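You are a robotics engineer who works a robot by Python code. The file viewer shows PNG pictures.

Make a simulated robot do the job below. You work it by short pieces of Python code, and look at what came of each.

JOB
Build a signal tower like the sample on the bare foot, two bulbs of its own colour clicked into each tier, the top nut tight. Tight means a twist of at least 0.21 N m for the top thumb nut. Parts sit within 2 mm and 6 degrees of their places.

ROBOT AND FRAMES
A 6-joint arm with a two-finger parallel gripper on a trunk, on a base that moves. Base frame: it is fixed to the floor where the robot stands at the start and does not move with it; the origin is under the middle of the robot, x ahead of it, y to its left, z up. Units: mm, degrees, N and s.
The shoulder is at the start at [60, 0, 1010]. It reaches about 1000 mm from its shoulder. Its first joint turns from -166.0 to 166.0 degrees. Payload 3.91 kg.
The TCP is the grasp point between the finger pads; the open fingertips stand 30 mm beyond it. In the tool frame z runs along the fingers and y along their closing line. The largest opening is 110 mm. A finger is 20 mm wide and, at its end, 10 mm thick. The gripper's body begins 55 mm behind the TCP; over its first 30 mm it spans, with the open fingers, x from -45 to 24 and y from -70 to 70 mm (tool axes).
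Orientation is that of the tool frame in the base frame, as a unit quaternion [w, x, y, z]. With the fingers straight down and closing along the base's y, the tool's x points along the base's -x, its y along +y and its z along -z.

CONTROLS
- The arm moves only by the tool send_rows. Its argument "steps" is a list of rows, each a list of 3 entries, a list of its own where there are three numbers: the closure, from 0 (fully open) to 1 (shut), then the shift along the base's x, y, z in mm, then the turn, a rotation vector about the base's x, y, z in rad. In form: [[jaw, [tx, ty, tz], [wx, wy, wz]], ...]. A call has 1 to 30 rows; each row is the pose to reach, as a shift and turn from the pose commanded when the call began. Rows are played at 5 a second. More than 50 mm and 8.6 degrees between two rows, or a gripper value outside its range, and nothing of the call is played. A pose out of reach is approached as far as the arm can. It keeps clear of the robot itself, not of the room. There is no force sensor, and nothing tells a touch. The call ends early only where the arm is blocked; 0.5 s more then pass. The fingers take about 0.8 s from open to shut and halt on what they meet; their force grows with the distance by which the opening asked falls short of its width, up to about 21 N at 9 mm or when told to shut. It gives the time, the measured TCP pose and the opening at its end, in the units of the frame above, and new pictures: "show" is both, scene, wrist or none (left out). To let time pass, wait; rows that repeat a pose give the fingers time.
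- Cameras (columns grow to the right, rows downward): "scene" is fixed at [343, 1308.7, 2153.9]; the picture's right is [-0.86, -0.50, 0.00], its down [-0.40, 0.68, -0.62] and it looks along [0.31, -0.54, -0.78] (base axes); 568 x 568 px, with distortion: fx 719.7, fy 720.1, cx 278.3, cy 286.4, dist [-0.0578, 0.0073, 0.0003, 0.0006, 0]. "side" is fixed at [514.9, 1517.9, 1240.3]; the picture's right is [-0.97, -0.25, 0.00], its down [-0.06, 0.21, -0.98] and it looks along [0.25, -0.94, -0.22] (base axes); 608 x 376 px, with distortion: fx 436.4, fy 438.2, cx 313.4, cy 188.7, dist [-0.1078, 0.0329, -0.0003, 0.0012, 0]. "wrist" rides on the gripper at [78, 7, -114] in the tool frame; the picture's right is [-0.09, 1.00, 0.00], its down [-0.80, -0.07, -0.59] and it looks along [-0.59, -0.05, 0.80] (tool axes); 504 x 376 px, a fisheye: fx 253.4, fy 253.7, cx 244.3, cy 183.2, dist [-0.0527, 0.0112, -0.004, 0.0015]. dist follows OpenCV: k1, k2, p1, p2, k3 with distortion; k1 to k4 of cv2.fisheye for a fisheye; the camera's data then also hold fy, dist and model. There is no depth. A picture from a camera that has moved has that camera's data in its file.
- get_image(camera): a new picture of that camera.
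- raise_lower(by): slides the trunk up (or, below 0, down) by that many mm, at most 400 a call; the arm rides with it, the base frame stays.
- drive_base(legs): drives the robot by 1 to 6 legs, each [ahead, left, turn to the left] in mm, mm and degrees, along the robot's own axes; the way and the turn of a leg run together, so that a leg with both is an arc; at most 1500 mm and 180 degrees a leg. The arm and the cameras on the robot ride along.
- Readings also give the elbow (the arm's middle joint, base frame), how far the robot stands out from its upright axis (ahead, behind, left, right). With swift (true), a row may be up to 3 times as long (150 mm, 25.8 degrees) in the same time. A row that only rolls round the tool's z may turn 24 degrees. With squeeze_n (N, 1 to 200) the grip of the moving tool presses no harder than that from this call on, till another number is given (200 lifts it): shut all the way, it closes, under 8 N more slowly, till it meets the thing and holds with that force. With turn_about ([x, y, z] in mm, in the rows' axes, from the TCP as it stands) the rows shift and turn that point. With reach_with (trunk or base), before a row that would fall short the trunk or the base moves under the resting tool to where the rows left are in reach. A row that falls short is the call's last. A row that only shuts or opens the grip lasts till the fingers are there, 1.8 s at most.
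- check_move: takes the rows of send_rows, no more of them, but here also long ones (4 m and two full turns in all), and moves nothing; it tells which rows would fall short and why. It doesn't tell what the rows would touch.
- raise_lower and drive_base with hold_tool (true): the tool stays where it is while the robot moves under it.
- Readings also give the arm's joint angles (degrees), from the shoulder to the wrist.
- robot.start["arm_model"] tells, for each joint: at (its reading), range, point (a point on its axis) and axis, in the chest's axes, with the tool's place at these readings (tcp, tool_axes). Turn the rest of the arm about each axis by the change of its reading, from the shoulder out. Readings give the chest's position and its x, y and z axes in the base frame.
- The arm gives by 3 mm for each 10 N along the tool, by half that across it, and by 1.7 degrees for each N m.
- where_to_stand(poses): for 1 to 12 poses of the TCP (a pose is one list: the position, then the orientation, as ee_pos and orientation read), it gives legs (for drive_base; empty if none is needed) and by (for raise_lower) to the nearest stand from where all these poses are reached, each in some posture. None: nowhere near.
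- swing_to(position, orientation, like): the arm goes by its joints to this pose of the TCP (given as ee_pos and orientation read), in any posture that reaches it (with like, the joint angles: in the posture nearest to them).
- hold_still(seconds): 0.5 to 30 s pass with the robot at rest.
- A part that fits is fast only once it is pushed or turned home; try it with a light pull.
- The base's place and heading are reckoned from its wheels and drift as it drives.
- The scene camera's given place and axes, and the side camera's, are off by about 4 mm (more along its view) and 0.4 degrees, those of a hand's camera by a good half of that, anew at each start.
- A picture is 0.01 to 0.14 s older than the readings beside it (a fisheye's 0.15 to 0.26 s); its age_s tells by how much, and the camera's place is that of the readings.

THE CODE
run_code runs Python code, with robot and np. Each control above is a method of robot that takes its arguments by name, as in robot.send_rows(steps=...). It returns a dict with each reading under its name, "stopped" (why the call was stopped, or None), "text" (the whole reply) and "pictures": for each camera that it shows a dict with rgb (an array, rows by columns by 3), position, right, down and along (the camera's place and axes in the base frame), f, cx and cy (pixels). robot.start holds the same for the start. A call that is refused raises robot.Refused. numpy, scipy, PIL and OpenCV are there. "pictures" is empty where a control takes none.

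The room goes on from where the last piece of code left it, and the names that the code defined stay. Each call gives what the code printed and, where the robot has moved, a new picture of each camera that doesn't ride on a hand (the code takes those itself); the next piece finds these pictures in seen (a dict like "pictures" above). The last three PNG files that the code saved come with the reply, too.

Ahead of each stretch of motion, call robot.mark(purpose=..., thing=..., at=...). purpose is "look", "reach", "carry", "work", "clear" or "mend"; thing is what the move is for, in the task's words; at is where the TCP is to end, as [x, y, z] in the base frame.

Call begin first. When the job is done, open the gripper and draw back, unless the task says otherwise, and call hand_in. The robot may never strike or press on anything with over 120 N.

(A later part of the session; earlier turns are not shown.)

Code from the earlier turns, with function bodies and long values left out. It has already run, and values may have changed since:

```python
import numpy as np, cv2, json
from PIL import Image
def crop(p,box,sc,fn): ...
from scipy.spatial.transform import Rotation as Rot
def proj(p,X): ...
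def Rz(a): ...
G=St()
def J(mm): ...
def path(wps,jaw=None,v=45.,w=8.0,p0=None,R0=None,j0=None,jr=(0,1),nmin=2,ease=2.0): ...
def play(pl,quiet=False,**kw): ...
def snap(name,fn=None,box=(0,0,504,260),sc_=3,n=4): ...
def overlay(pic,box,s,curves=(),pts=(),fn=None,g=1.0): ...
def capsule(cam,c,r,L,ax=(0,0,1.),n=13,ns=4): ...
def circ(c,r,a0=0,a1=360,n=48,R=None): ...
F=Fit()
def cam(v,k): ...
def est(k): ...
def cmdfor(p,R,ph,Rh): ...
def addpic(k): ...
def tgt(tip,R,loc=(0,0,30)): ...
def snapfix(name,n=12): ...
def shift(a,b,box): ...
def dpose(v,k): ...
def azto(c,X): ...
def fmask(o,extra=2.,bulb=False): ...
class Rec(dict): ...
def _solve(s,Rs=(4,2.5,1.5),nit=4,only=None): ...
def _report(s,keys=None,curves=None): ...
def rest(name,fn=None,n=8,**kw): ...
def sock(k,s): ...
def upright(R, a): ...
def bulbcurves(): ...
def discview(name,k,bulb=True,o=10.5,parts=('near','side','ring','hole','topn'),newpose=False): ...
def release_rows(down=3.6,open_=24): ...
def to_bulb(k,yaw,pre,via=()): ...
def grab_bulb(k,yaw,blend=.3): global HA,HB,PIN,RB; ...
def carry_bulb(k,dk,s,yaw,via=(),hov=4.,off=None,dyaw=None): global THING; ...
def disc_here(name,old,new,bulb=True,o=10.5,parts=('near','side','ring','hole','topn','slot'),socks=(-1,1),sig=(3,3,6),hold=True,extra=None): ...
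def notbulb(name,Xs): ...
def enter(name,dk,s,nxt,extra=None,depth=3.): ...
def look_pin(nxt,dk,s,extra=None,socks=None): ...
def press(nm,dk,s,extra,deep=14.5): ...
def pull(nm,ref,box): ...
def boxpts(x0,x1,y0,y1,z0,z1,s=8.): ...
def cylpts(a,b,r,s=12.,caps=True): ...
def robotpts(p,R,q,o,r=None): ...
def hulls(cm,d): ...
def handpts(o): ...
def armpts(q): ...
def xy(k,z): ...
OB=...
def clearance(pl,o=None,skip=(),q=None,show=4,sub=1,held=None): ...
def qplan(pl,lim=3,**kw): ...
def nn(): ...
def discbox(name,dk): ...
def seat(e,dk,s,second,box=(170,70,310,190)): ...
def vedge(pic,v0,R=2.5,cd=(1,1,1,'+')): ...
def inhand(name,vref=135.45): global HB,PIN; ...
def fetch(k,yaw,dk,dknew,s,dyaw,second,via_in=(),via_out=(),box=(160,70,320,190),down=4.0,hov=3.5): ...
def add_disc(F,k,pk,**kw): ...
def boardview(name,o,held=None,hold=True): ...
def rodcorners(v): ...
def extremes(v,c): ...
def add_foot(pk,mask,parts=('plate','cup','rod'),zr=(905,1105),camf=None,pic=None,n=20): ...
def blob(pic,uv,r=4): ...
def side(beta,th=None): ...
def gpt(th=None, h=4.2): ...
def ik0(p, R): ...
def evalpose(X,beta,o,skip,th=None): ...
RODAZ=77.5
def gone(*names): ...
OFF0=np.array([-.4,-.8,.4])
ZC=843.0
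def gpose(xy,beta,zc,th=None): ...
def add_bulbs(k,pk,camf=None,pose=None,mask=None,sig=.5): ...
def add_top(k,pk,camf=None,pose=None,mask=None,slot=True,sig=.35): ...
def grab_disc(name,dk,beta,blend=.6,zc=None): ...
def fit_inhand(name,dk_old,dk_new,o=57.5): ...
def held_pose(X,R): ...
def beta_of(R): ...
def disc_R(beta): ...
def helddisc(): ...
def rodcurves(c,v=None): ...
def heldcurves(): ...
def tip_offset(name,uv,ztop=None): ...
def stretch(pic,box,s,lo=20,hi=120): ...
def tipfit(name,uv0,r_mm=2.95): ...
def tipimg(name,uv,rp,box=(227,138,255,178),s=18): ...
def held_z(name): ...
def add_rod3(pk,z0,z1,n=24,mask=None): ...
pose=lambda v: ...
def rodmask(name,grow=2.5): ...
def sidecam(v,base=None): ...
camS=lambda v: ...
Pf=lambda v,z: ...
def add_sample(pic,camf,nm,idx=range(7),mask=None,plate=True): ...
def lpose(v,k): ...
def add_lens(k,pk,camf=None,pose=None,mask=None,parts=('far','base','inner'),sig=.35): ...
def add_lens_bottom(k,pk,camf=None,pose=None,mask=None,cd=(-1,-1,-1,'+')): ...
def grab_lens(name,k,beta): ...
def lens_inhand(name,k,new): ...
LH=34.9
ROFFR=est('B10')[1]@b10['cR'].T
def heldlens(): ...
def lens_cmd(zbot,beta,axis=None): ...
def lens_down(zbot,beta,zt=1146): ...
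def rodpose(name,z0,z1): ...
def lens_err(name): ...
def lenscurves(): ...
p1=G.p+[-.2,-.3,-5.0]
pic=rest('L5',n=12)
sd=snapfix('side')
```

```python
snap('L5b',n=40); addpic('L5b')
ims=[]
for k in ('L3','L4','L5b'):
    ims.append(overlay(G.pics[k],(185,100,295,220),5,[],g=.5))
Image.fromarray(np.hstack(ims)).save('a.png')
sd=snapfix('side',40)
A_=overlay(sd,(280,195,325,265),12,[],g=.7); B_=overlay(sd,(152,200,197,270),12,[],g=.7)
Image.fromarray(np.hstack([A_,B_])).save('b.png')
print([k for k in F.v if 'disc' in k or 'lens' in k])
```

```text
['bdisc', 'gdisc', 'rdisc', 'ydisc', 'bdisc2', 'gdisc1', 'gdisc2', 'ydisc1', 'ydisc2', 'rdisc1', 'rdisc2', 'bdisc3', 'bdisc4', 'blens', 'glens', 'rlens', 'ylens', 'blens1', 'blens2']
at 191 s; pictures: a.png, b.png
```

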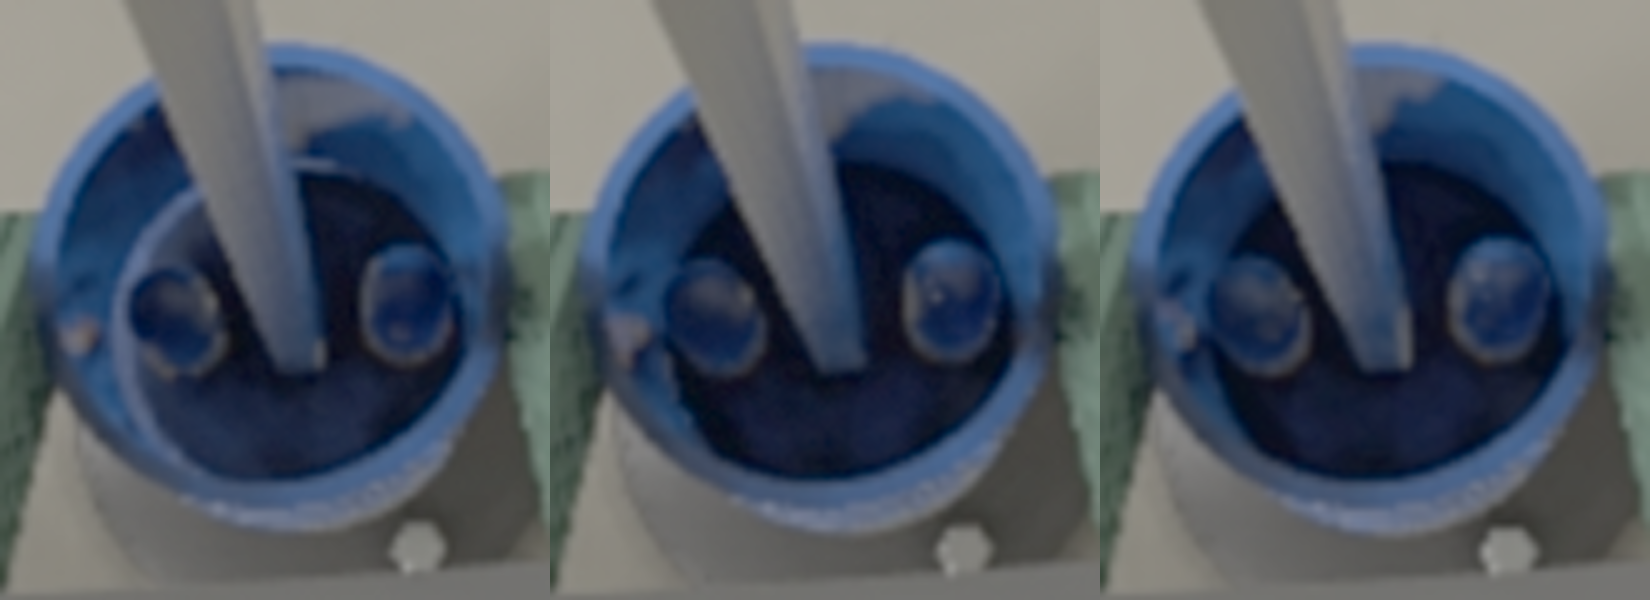

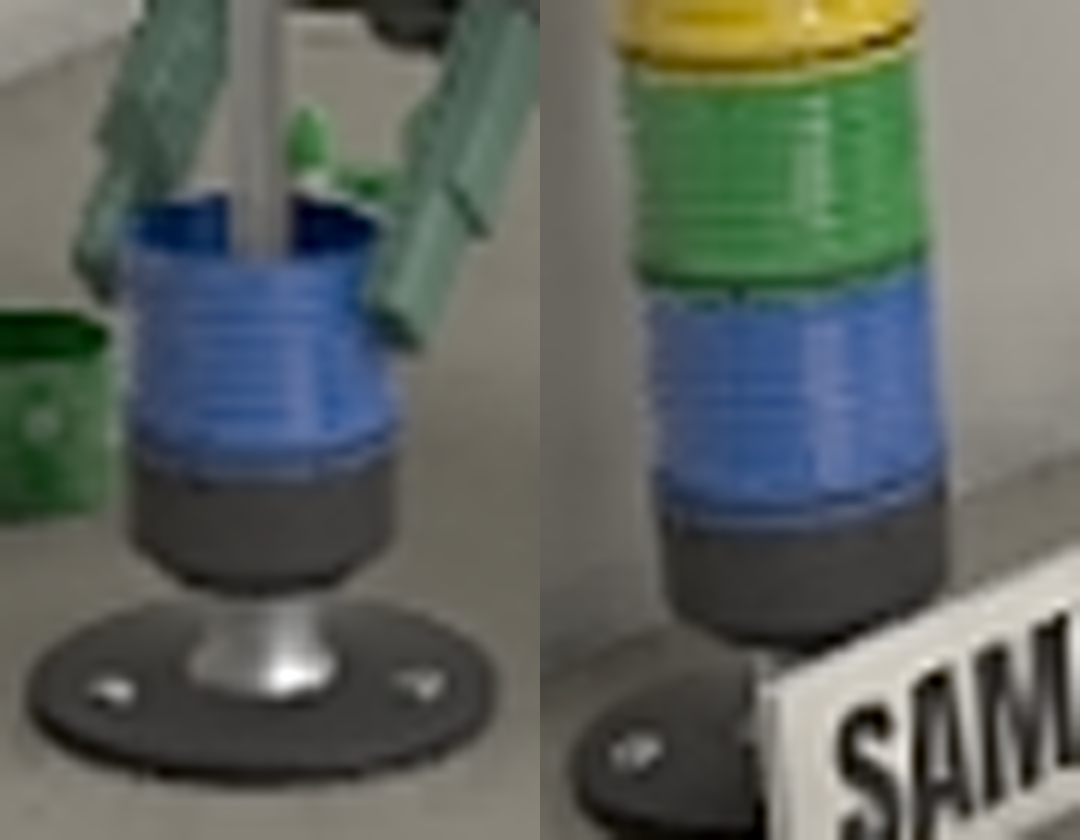

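```python
def fit_bulbs(name,ztop,cd,Rs=(3,2,1.5,1.5),cring=(1,.5,-.6,'+')):
    k='bb_'+name; F.cur=[c for c in F.cur if not c['name'].startswith(k+' ')]
    F.var(k,[*F.v['foot'],ztop,RODAZ-90],[3,3,5,2]); pic=G.pics[name]; c=cam(F.v,name)
    for s in(-1,1):
        def ctr(v,s=s): d=v[k]; return d[:3]+Rz(d[3])@[s*v['dg'][5],0,0]
        cl=c['position']-ctr(F.v); az=np.degrees(np.arctan2(cl[1],cl[0]))
        F.curve(pic,lambda v,ctr=ctr,az=az:proj(cam(v,name),circ(ctr(v),v['dg'][7],az-60,az+60,12)),sig=.35,name=k+' ring',cdir=(-1,-1,-1,'+'),R=2,minst=2)
    F.solve(Rs=Rs,only=[k]); F.report([k],curves=k)
    return F.v[k]
ims=[]
for k in ('L3','L4','L5b'):
    d=fit_bulbs(k,911,None); b=lens_err(k); print(k,'lens bottom - disc',(b-d[:3]).round(2))
    ims.append(F.draw(G.pics[k],(185,100,295,220),5,g=.5))
Image.fromarray(np.hstack(ims)).save('a.png')
```

```text
bb_L3 [800.33 500.1  912.46 -14.  ] +- [0.27 0.78 2.65 1.78]
   bb_L3 ring 3 mean -0.36 rms 0.73
   bb_L3 ring 5 mean 0.07 rms 0.36
lens bottom - rod axis [-0.89 -0.35] z 917.59 axis [ 0.0014 -0.0026  1.    ]
L3 lens bottom - disc [ 1.82 -0.    5.12]
bb_L4 [802.77 499.5  910.52 -12.62] +- [2.9  1.27 4.81 1.97]
   bb_L4 ring 1 mean 0.01 rms 0.01
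lens bottom - rod axis [0.15 0.18] z 912.07 axis [ 0.0021 -0.0033  1.    ]
L4 lens bottom - disc [0.42 1.12 1.55]
bb_L5b [803.57 501.57 915.69 -11.92] +- [0.18 0.38 1.75 0.32]
   bb_L5b ring 10 mean -0.11 rms 0.37
   bb_L5b ring 9 mean -0.39 rms 0.82
lens bottom - rod axis [ 1.77 -0.77] z 909.88 axis [-0.0012 -0.0025  1.    ]
L5b lens bottom - disc [ 1.23 -1.89 -5.82]
at 191 s; pictures: a.png
```

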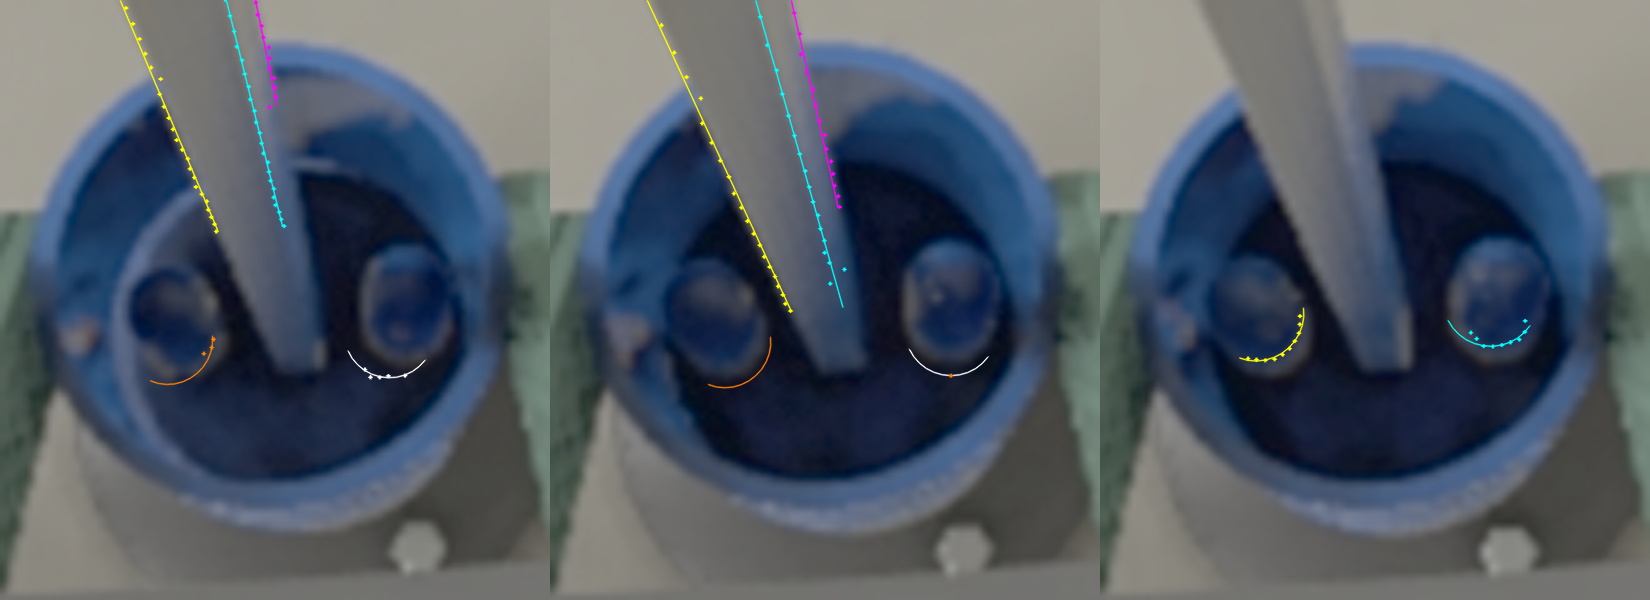

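```python
def fit_bulbs(name,ztop,Rs=(4,3,2,1.5),cring=(1,.8,.3,'+')):
    k='bb_'+name; F.cur=[c for c in F.cur if not c['name'].startswith(k+' ')]
    F.var(k,[*F.v['foot'],ztop,RODAZ-90],[3,3,5,2]); pic=G.pics[name]; c=cam(F.v,name)
    for s in(-1,1):
        def ctr(v,s=s): d=v[k]; return d[:3]+Rz(d[3])@[s*v['dg'][5],0,0]
        cl=c['position']-ctr(F.v); az=np.degrees(np.arctan2(cl[1],cl[0]))
        F.curve(pic,lambda v,ctr=ctr,az=az:proj(cam(v,name),circ(ctr(v),v['dg'][7],az-65,az+65,14)),sig=.35,name=k+' ring',cdir=cring,minst=2)
    F.solve(Rs=Rs,only=[k]); F.report([k],curves=k)
    return F.v[k]
ims=[]
F.v['d_L5b']=F.v['d_L5'].copy()
for k in ('L3','L4','L5b'):
    d=fit_bulbs(k,911); b=lens_err(k); print(k,'lens bottom - disc',(b-d[:3]).round(2))
    ims.append(F.draw(G.pics[k],(185,100,295,220),5,g=.5))
Image.fromarray(np.hstack(ims)).save('a.png')
```

```text
bb_L3 [802.9  500.27 915.98 -12.19] +- [0.09 0.22 1.06 0.25]
   bb_L3 ring 14 mean -0.10 rms 0.34
   bb_L3 ring 14 mean -0.01 rms 0.15
lens bottom - rod axis [-0.89 -0.35] z 917.59 axis [ 0.0014 -0.0026  1.    ]
L3 lens bottom - disc [-0.75 -0.17  1.61]
bb_L4 [802.92 500.91 913.   -12.  ] +- [0.08 0.21 1.03 0.24]
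   bb_L4 ring 14 mean -0.01 rms 0.29
   bb_L4 ring 14 mean -0.02 rms 0.18
lens bottom - rod axis [0.15 0.18] z 912.07 axis [ 0.0021 -0.0033  1.    ]
L4 lens bottom - disc [ 0.27 -0.29 -0.93]
bb_L5b [803.1  500.48 912.96 -11.92] +- [0.08 0.21 1.03 0.24]
   bb_L5b ring 14 mean -0.06 rms 0.25
   bb_L5b ring 14 mean -0.03 rms 0.19
lens bottom - rod axis [ 0.92 -0.1 ] z 909.9 axis [-0.0032 -0.0036  1.    ]
L5b lens bottom - disc [ 0.86 -0.14 -3.06]
at 191 s; pictures: a.png
```

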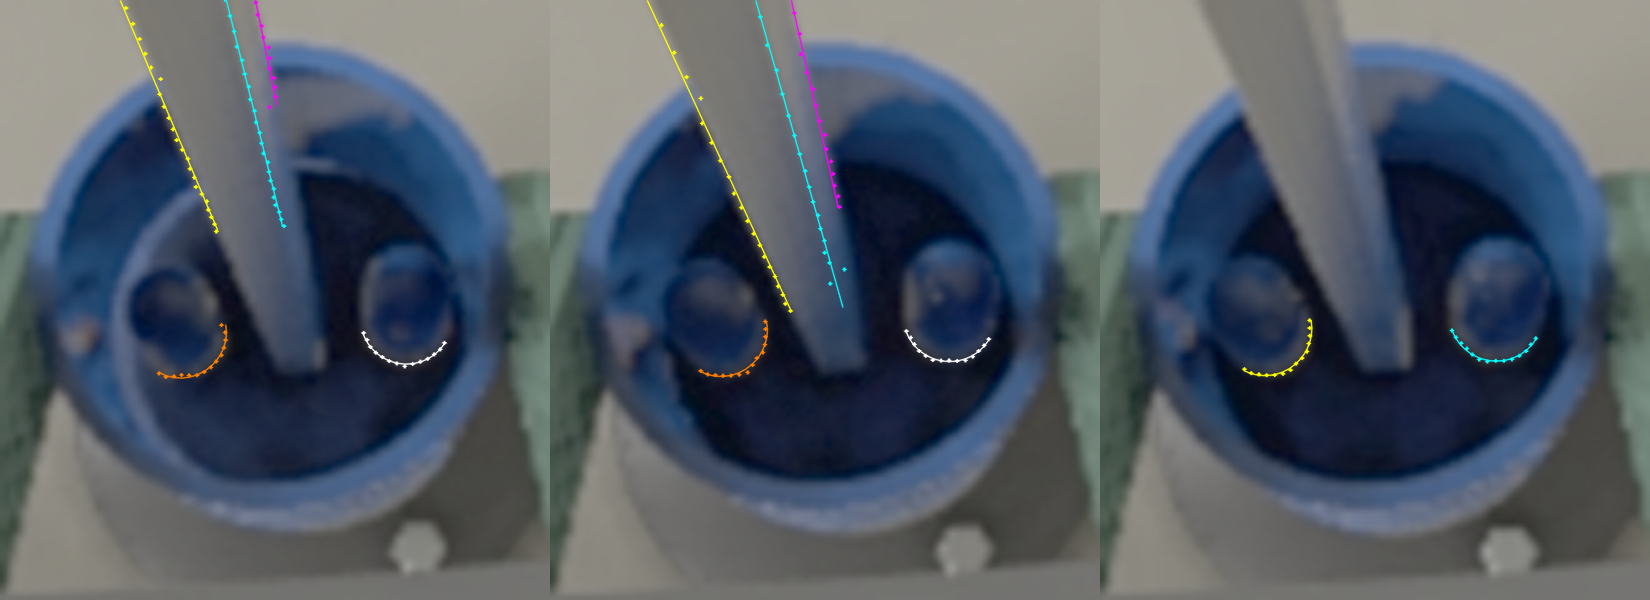

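```python
ims=[]
for k in ('L3','L4','L5b'):
    kk='lb_'+k; F.cur=[c for c in F.cur if not c['name'].startswith(kk+' ')]
    pic=G.pics[k]; c=cam(F.v,k); b=c['tp']+c['tR']@(G.Xh-G.Rh[:,2]*LH)
    F.var(kk,[b[0],b[1],25.0],[3,3,2]); rm=rodmask(k,3)
    cl=c['position']-b; az=np.degrees(np.arctan2(cl[1],cl[0]))
    F.curve(pic,lambda v,kk=kk,k=k,b=b,az=az:proj(cam(v,k),circ([v[kk][0],v[kk][1],b[2]],v[kk][2],az+40,az+320,60)),sig=.35,name=kk+' in',cdir=(0,-.5,-1,'+'),minst=2,mask=rm)
    F.solve(Rs=(3,2,1.5),only=[kk]); F.report([kk],curves=kk); print(b.round(2),(F.v[kk][:2]-b[:2]).round(2))
    ims.append(F.draw(G.pics[k],(185,100,295,220),5,g=.5))
Image.fromarray(np.hstack(ims)).save('a.png')
k='L5b'; A_=np.clip(G.pics[k]['f32'][100:220,185:295]*4,0,255).astype(np.uint8); Image.fromarray(cv2.resize(A_,None,fx=9,fy=9,interpolation=cv2.INTER_CUBIC)).save('b.png')
```

```text
lb_L3 [803.28 499.6   24.31] +- [0.05 0.09 0.05]
   lb_L3 in 48 mean 0.01 rms 0.46
[802.15 500.1  917.59] [ 1.13 -0.49]
lb_L4 [803.31 500.82  25.38] +- [0.05 0.09 0.05]
   lb_L4 in 48 mean -0.02 rms 0.52
[803.19 500.62 912.07] [0.12 0.21]
lb_L5b [803.62 500.57  25.72] +- [0.06 0.11 0.05]
   lb_L5b in 43 mean 0.01 rms 0.54
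[803.96 500.34 909.9 ] [-0.34  0.23]
at 191 s; pictures: a.png, b.png
```

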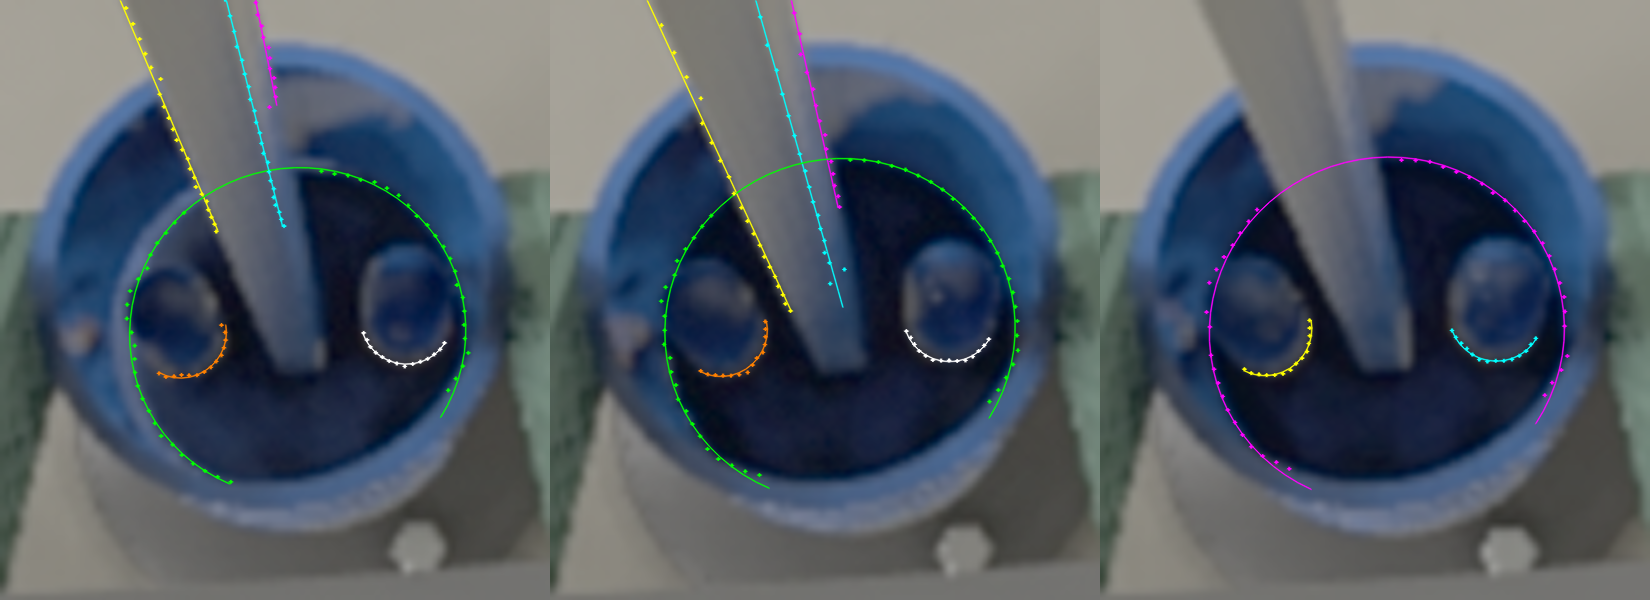

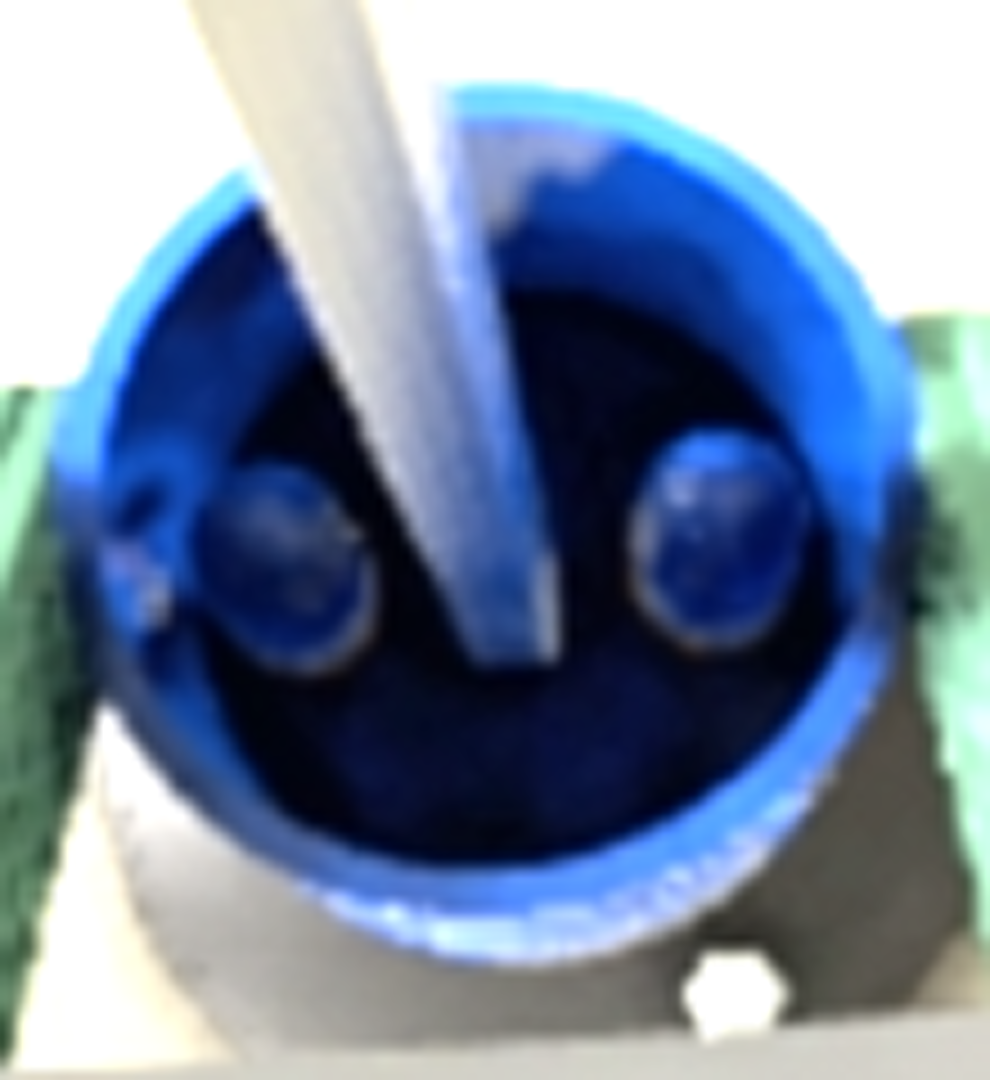

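```python
G.seat={'blens':(G.p.copy(),G.R.copy(),G.Xh.copy())}
fw=Rz(78)[:,0]
p0=G.p.copy(); p1=p0+[.5,0,2.2]; p2=p1-fw*48+[0,0,10]
robot.mark(purpose='clear',thing='blue lens',at=[float(x) for x in p2])
OB['stack']=(*F.v['foot'],29,945); OB.pop('stackb',None)
pl=[(J(62),p0+[.3,0,1.2],G.R),(J(74),p1,G.R),(J(74),p1,G.R)]+path([(p2,None)],jaw=J(76),j0=J(74),p0=p1,v=22)
qplan(pl,skip=('rod',))
play(pl)
pic=rest('L6',n=12)
F.var('bl_s',[*F.v['foot'],944.3],[3,3,4])
rodpose('L6',985,1060)
rm=rodmask('L6'); fm=fmask(76)
add_lens('bl_s','L6',pose=lambda v:(v['bl_s'],np.eye(3)),mask=lambda uv:rm(uv)&fm(uv),parts=('outer','inner'))
F.solve(Rs=(5,3,2,1.5),only=['bl_s']); F.report(['bl_s'],curves='bl_s')
F.draw(pic,(130,0,370,220),4,'a.png')
```

```text
n 7 q [16. 47. 89. 43. 66. 42.] [22. 47. 92. 47. 71. 43.] ikerr 0.0 dq [2. 0. 1. 1. 2. 0.]
  clear [('finger-stack', 0, 0), ('body-stack', 45, 0), ('finger-foot', 62, 0), ('finger-table', 77, 0)]
t 193.3 stop None pos [792.9 439.8 958.6] err [ 0.9 -0.4  1.3] rot [ 0.09  0.16 -0.06] open 81.0 q [22.2, 47.0, 0.0, 88.9, 42.9, 71.4, 42.3] chest [352.5, 615.5, 1099.7]
d_L6 [-3.05 -0.71  0.   -0.   -0.03 -0.05] +- [0.13 0.67 0.5  0.1  0.08 0.1 ]
   rod3 L6 15 mean 0.01 rms 0.11
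   rod3 L6 12 mean 1.20 rms 1.42
   rod3 L6 11 mean -0.22 rms 0.30
bl_s [803.8  499.97 944.1 ] +- [0.04 0.11 0.18]
   bl_s L6 outer 39 mean -0.00 rms 0.28
   bl_s L6 inner 39 mean 0.02 rms 0.21
at 194 s; pictures: scene, side, a.png
```

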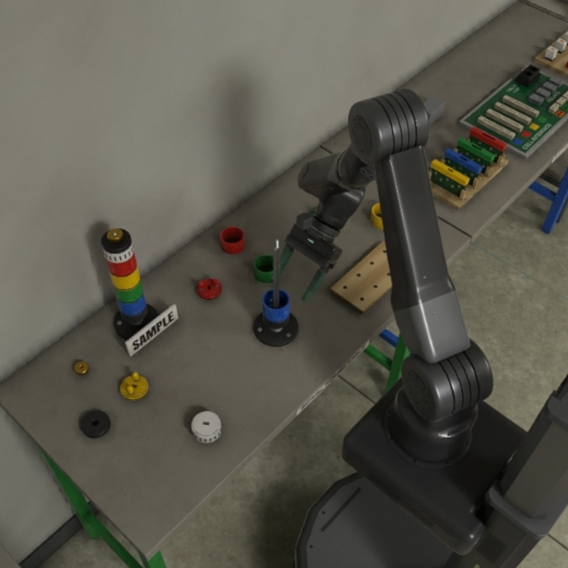

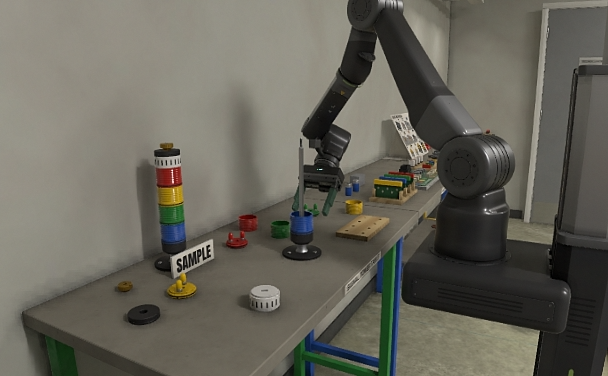

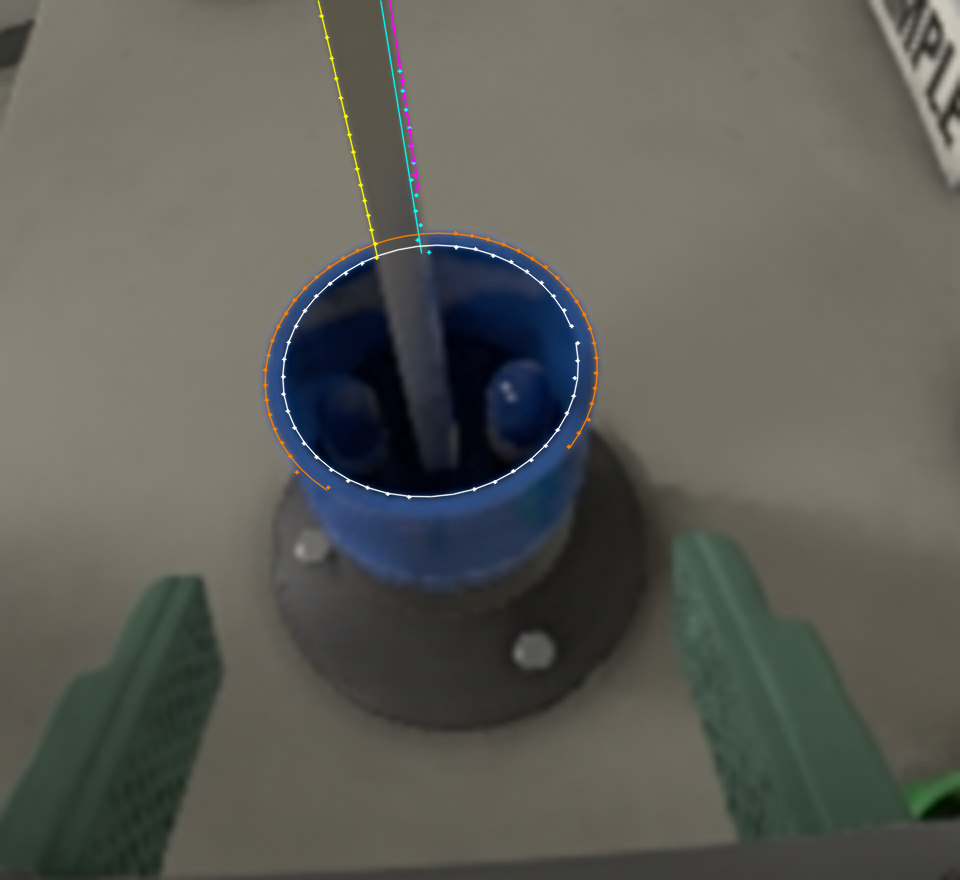

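```python
bG=65.6
pg,Rg=gpose(F.v['gdisc2'],bG,ZC); ph=pg-OFF0+[0,0,26]
pm=np.array([845,250,945.])
pl=path([(pm,side(70)),(ph,Rg)],v=45)
pl=[(G.jaw,p,R) for j,p,R in pl]
robot.mark(purpose='reach',thing='green disc',at=[float(x) for x in pg])
qplan(pl,o=81)
play(pl)
pic=rest('Gh',n=12)
F.var('gdisc3',F.v['gdisc2'],[3,3,6]); add_top('gdisc3','Gh',mask=fmask(G.r['opening'])); F.solve(Rs=(5,3,2,1.5),only=['d_Gh','gdisc3']); F.report(['d_Gh','gdisc3'],curves='gdisc3')
F.draw(pic,(130,60,370,240),4,'a.png')
```

```text
n 9 q [23. 48. 34. 38. 72. 43.] [39. 76. 88. 43. 93. 56.] ikerr 0.0 dq [3. 5. 9. 1. 3. 2.]
  clear [('finger-gbulb1', 17, 7), ('finger-gdisc', 19, 8), ('finger-gbulb-1', 24, 8), ('finger-stack', 26, 0)]
t 196.5 stop None pos [867.4 137.5 898.5] err [-0.5 -1.8  1.4] rot [-0.14  0.18  0.08] open 75.9 q [39.3, 75.6, 0.0, 34.1, 37.9, 93.4, 56.6] chest [352.8, 615.0, 1100.3]
d_Gh [-0.02  0.02  0.09 -0.06  0.02  0.  ] +- [0.49 0.49 0.28 0.1  0.1  0.1 ]
gdisc3 [873.9  150.31  23.89] +- [0.5  0.5  0.43]
   gdisc3 Gh rim 57 mean -0.06 rms 0.41
   gdisc3 Gh ring 10 mean 0.32 rms 0.40
   gdisc3 Gh slotL 6 mean 0.07 rms 0.12
   gdisc3 Gh slotS 3 mean 0.05 rms 0.07
   gdisc3 Gh ring 10 mean 0.46 rms 0.53
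   gdisc3 Gh slotL 6 mean 0.12 rms 0.20
   gdisc3 Gh slotS 3 mean 0.06 rms 0.06
at 197 s; pictures: scene, side, a.png
```

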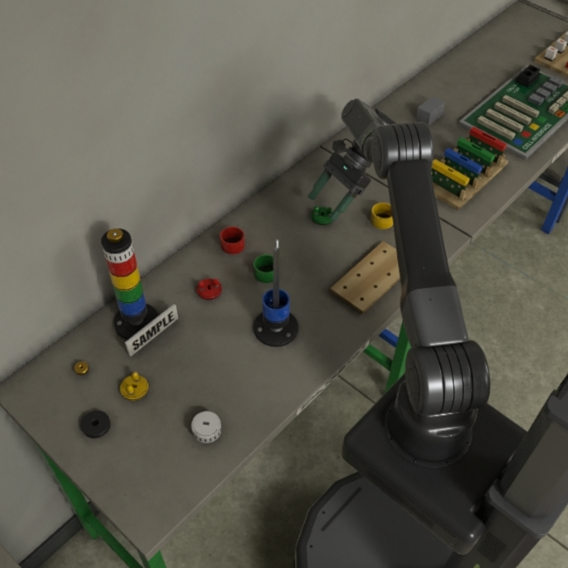

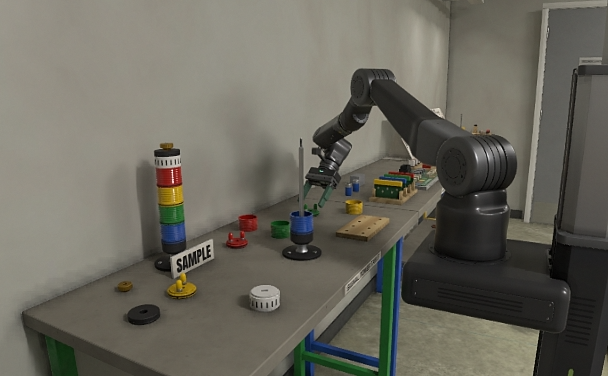

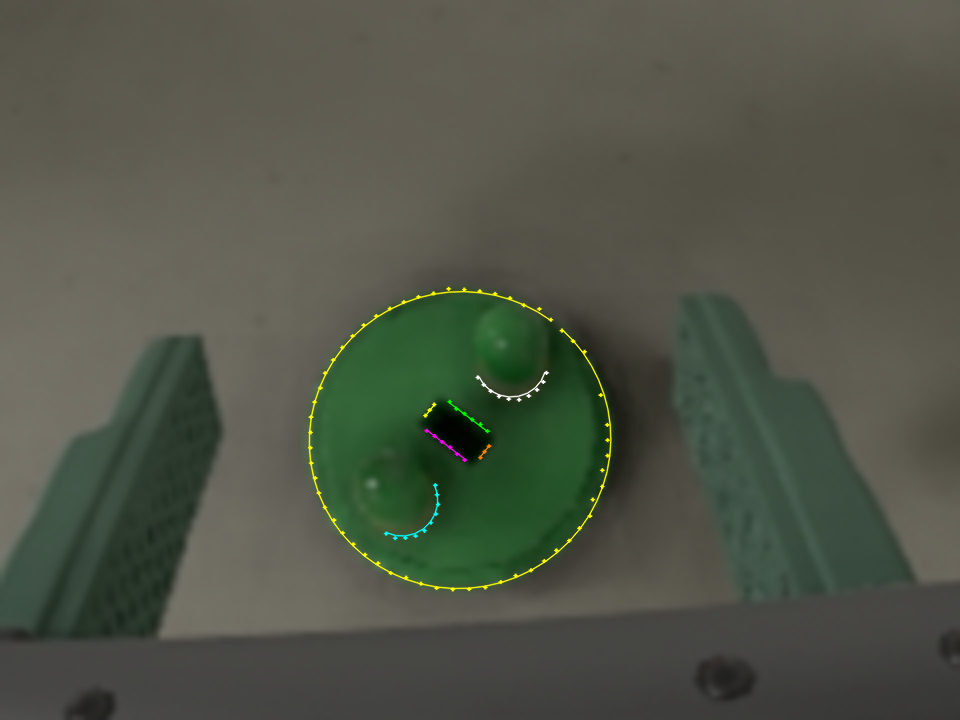

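```python
grab_disc('Gh','gdisc3',bG)
pic=rest('Gg',n=16)
fit_inhand('Gg','gdisc3','gdisc4')
F.report(['gdisc4'],curves='gdisc4')
F.draw(pic,(160,70,340,240),5,'a.png')
R_=disc_R(30); print(beta_of(held_pose([0,0,0],R_)[1]))
```

```text
t 199.4 stop None pos [868.5 135.9 872.6] err [-0.1 -3.1  2.5] rot [0.05 0.24 0.08] open 55.2 q [39.3, 78.4, 0.0, 32.7, 37.9, 92.3, 55.6] chest [352.8, 614.9, 1100.3]
d_Gg [-0.04 -0.02 -0.8  -0.09  0.04  0.  ] +- [0.49 0.49 0.25 0.1  0.1  0.1 ]
gdisc4 [875.27 151.1   21.55] +- [0.5  0.5  0.41]
in hand [-0.64 -0.13 23.24] corner z 842.53 corner off axis [-0.73 -1.92]
gdisc4 [875.27 151.1   21.55] +- [0.5  0.5  0.41]
   gdisc4 Gg rim 46 mean 0.11 rms 0.46
   gdisc4 Gg ring 10 mean 0.31 rms 0.39
   gdisc4 Gg slotL 6 mean 0.20 rms 0.21
   gdisc4 Gg slotS 3 mean -0.10 rms 0.14
   gdisc4 Gg ring 10 mean 0.61 rms 0.77
   gdisc4 Gg slotL 6 mean -0.05 rms 0.09
   gdisc4 Gg slotS 3 mean -0.03 rms 0.09
31.686052051010524
at 200 s; pictures: scene, side, a.png
```

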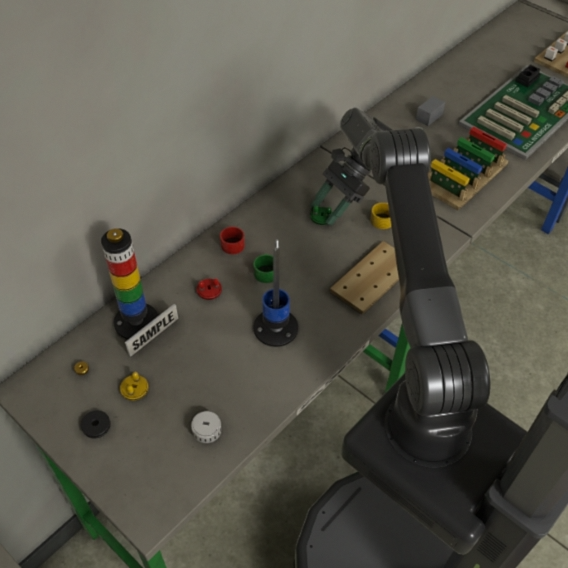

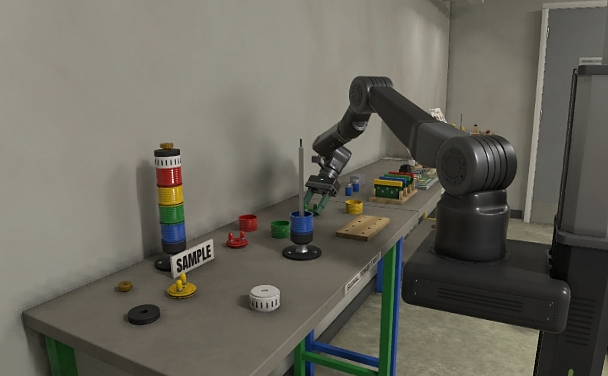

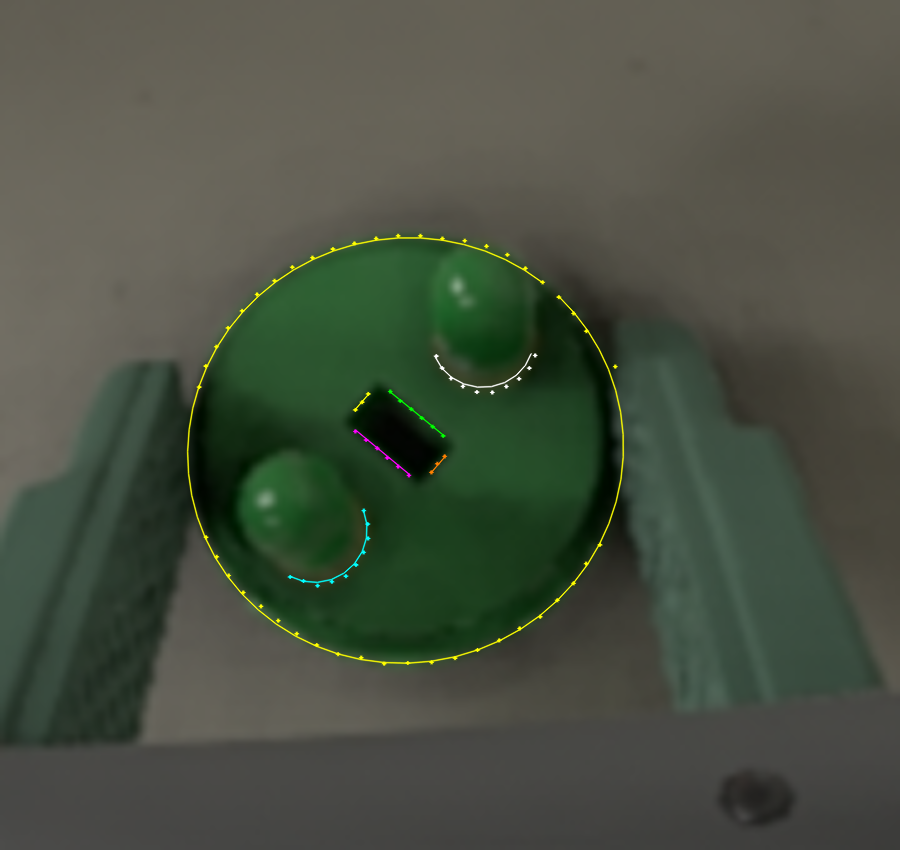

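```python
def yawcheck(name,dk,cd):
    k='yc_'+name; F.cur=[c for c in F.cur if not c['name'].startswith(k+' ')]
    d=F.v[dk]; F.var(k,[d[0],d[1],d[2],5.39,19.1],[.3,.3,6,.3,.5]); pic=G.pics[name]
    for s in(-1,1):
        def f(v,s=s):
            d=v[k]; c=cam(v,name); return proj(c,capsule(c,np.array([d[0],d[1],v['dg'][0]])+Rz(d[2])@[s*v['dg'][5],0,d[4]],d[3],0,ns=0,n=17))
        F.curve(pic,f,sig=.4,name=k+' bulb',minst=2)
    F.solve(Rs=(2,1.5,1.5),only=[k]); F.report([k],curves=k)
yawcheck('Gg','gdisc4',None); yawcheck('Gh','gdisc3',None)
Image.fromarray(np.hstack([F.draw(G.pics['Gg'],(190,110,290,210),8,g=.7),F.draw(G.pics['Gh'],(195,120,295,220),8,g=.7)])).save('a.png')
for k in G.pics:
    if k[0] in 'BT': print(k,G.pics[k].get('cp',np.zeros(3)).round(1),G.pics[k].get('open'),end=' | ')
```

```text
yc_Gg [875.06 151.06  20.81   5.57  18.46] +- [0.07 0.13 0.23 0.1  0.4 ]
   yc_Gg bulb 17 mean 0.29 rms 0.57
   yc_Gg bulb 17 mean -0.06 rms 0.45
yc_Gh [874.41 150.09  24.66   5.64  18.94] +- [0.07 0.14 0.3  0.1  0.43]
   yc_Gh bulb 17 mean 0.01 rms 0.48
   yc_Gh bulb 16 mean 0.22 rms 0.59
B1 [972.4 130.9 893.1] 76.3 | B2 [971.7 132.2 871.8] 57.3 | B3 [ 791.8  443.2 1173.2] 57.3 | B4 [ 801.9  488.6 1164.7] 57.3 | B5 [ 802.7  489.7 1146.7] 57.3 | B6 [ 801.7  490.2 1142.7] 57.3 | B7 [ 801.2  488.7 1142.7] 57.3 | B8 [ 801.4  488.9 1135.7] 57.3 | B9 [ 801.4  488.9 1085.7] 57.3 | B10 [801.6 488.9 932.5] 57.3 | B11 [801.6 488.9 924. ] 57.3 | B12 [801.6 488.9 929.5] 72.1 |
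at 200 s; pictures: a.png
```

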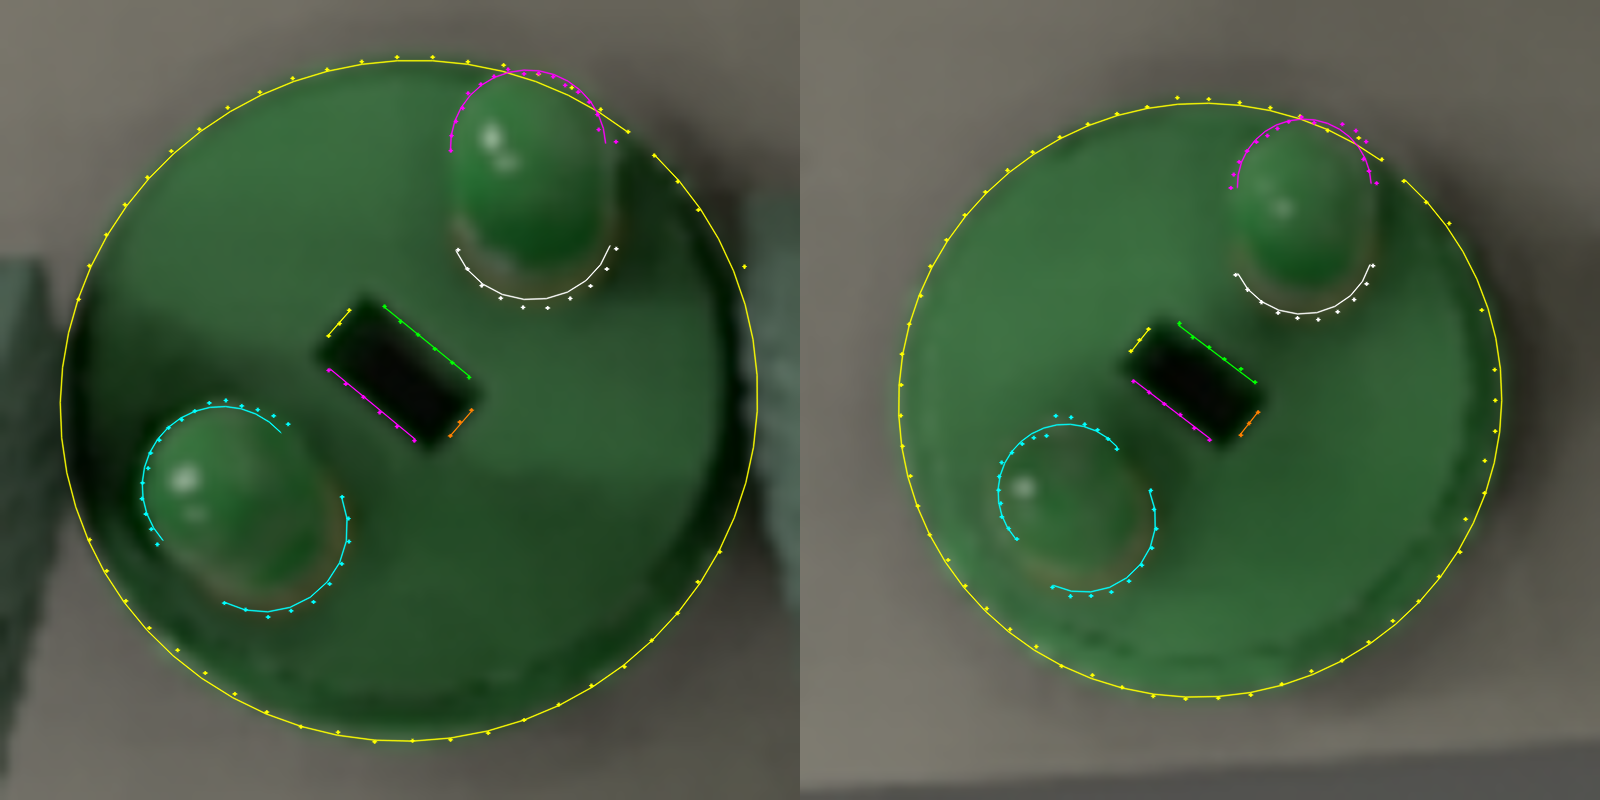

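```python
gone('gdisc')
G.Rh=G.Rh@Rz(-.25)
def disc_cmd(ztop,beta,off=np.array([-1.,-1.4,1.3]),xy=None):
    R_=disc_R(beta); xy=F.v['foot'] if xy is None else xy
    p,R=held_pose([xy[0],xy[1],ztop],R_); Rc=ROFFR.T@R
    return np.array([xy[0],xy[1],ztop])-off-Rc@G.Xh,Rc
pt,Rc=disc_cmd(1154.3+1.0,30); bR=beta_of(Rc); fw=Rz(bR)[:,0]; print(pt,bR)
pp=pt-fw*46
def Rmix(Ra,Rb,f): return Rot.from_rotvec(Rot.from_matrix(Rb@Ra.T).as_rotvec()*f).as_matrix()@Ra
pl=path([(G.p+[-2,2,35],Rmix(G.R,Rc,.02)),(np.array([810,290,1060.]),Rmix(G.R,Rc,.5)),(pp+[-4,-45,-10],Rmix(G.R,Rc,.93)),(pp,Rc)],v=45)
robot.mark(purpose='carry',thing='green disc',at=[float(x) for x in disc_cmd(954.6,30)[0]])
qs=qplan(pl,o=55,held=helddisc(),show=6)
pd,_=disc_cmd(955,30); clearance(path([(pt,Rc),(pd,Rc)],p0=pp,R0=Rc),o=55,q=qs[-1,:7],show=6);
```

```text
[ 790.82832901  493.35685056 1171.14788153] 32.219332768851785
n 13 q [22.  6. 34. 38. 60. 56.] [ 39.  77. 104.  48.  92.  92.] ikerr 0.0 dq [5. 7. 9. 2. 4. 7.]
  clear [('held-rod', 11, 12), ('held-table', 12, 0), ('finger-table', 14, 0), ('body-ylens', 28, 0), ('finger-rod', 41, 12), ('body-table', 53, 0)]
n 8 q [ 14.   6. 102.  47.  40.  52.] [ 20.  35. 110.  76.  58.  98.] ikerr 0.0 dq [ 5.  6.  3.  7.  4. 10.]
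  clear [('finger-stack', -2, 7), ('camera-rod', 17, 6), ('finger-rod', 20, 2), ('body-rod', 27, 4), ('flange-rod', 53, 5), ('body-stack', 63, 7)]
at 200 s; pictures: none, as the robot has not moved
```

```python
play(pl)
pic=rest('G3',n=16); c=cam(F.v,'G3')
overlay(pic,(170,20,320,220),6,heldcurves()+rodcurves(c),fn='a.png',g=.8)
crop(pic,(210,40,280,110),12,'b.png')
print(proj(c,[*F.v['foot'],1133]))
```

```text
t 203.6 stop None pos [ 751.5  467.7 1172.7] err [-0.4 -1.1  1.6] rot [-0.13  0.32  0.06] open 55.2 q [22.8, 6.1, 0.0, 103.2, 47.1, 61.0, 92.2] chest [351.4, 616.8, 1099.2]
[[237.33796142 105.54841547]]
at 204 s; pictures: scene, side, a.png, b.png
```

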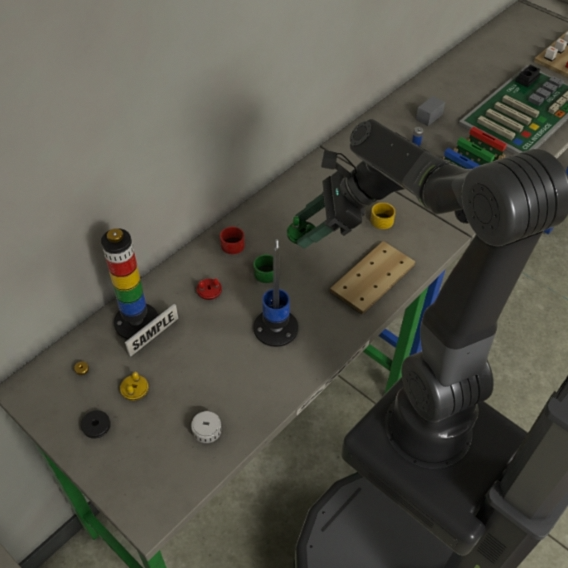

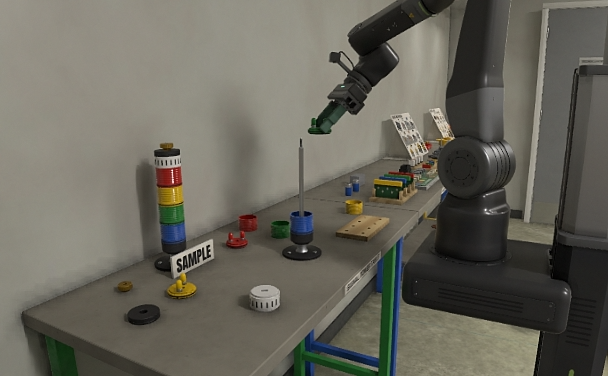

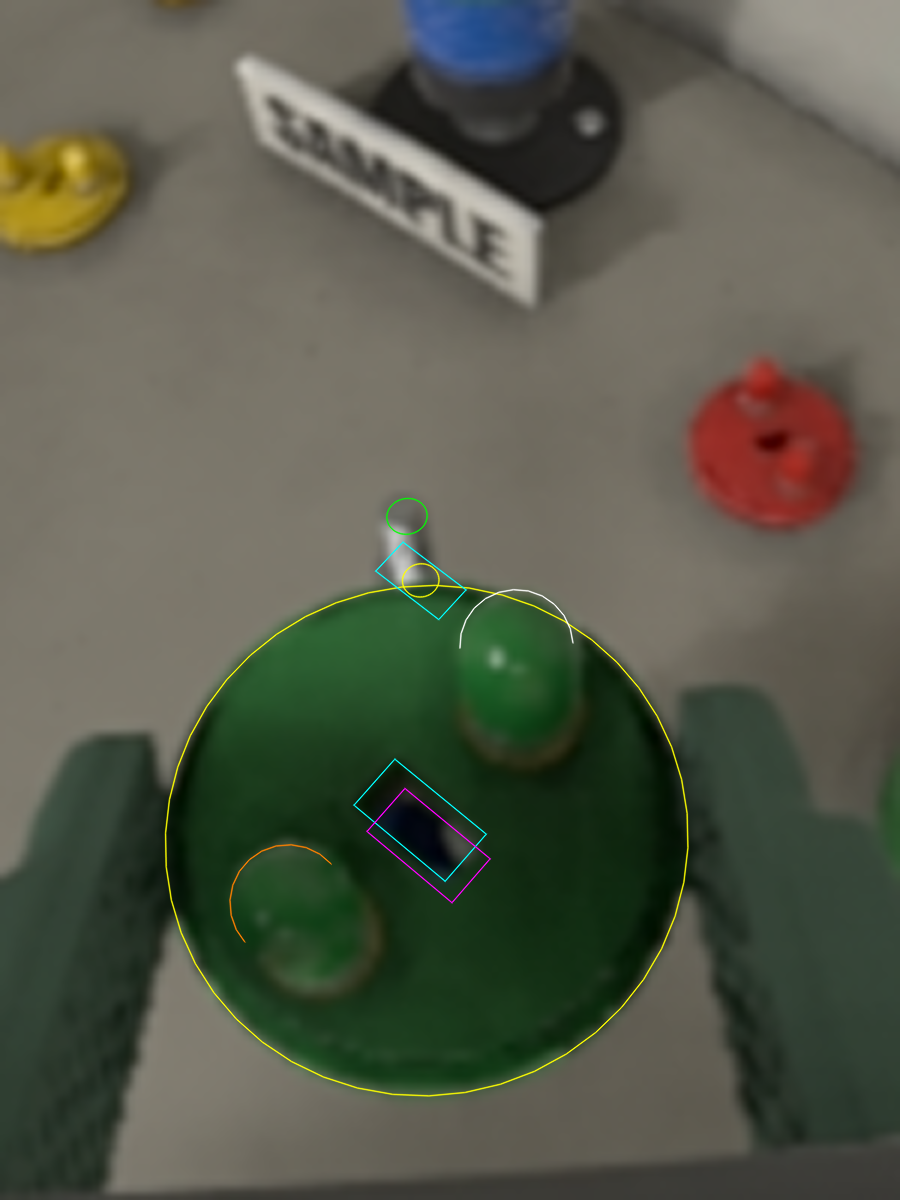

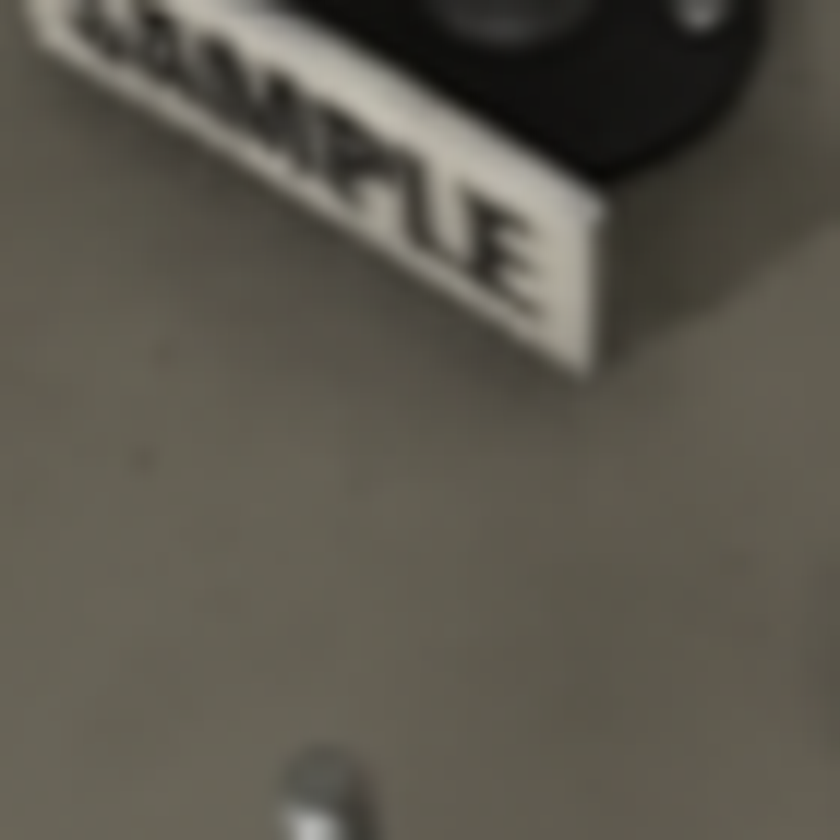

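```python
def tipview(name,box,s=24,lo=50,hi=130,uv=None,rp=None):
    pic=G.pics[name]; c=cam(F.v,name); A_=stretch(pic,box,s,lo,hi).copy()
    T=lambda u:((np.atleast_2d(u)-[box[0],box[1]]+.5)*s-.5)
    B_=A_.copy()
    cs=[proj(c,circ([*F.v['foot'],z],r_)) for z,r_ in((1133,2.6),(1132.5,2.95),(1111,2.95))]
    if uv is not None: an=np.linspace(0,6.3,40); cs=[uv+rp*np.c_[np.cos(an),np.sin(an)]]
    for cc in cs: cv2.polylines(B_,[(T(cc)*16).astype(np.int32)],False,(255,255,0),1,cv2.LINE_AA,4)
    return np.hstack([A_,B_])
Image.fromarray(tipview('G3',(225,95,250,122))).save('a.png')
c=cam(F.v,'B3'); u=proj(c,[*F.v['foot'],1133])[0]; print(u,F.v['d_B3'])
Image.fromarray(tipview('B3',(int(u[0])-12,int(u[1])-10,int(u[0])+13,int(u[1])+17))).save('b.png')
```

```text
[239.49960864 108.53956021] [0. 0. 0. 0. 0. 0.]
at 204 s; pictures: a.png, b.png
```

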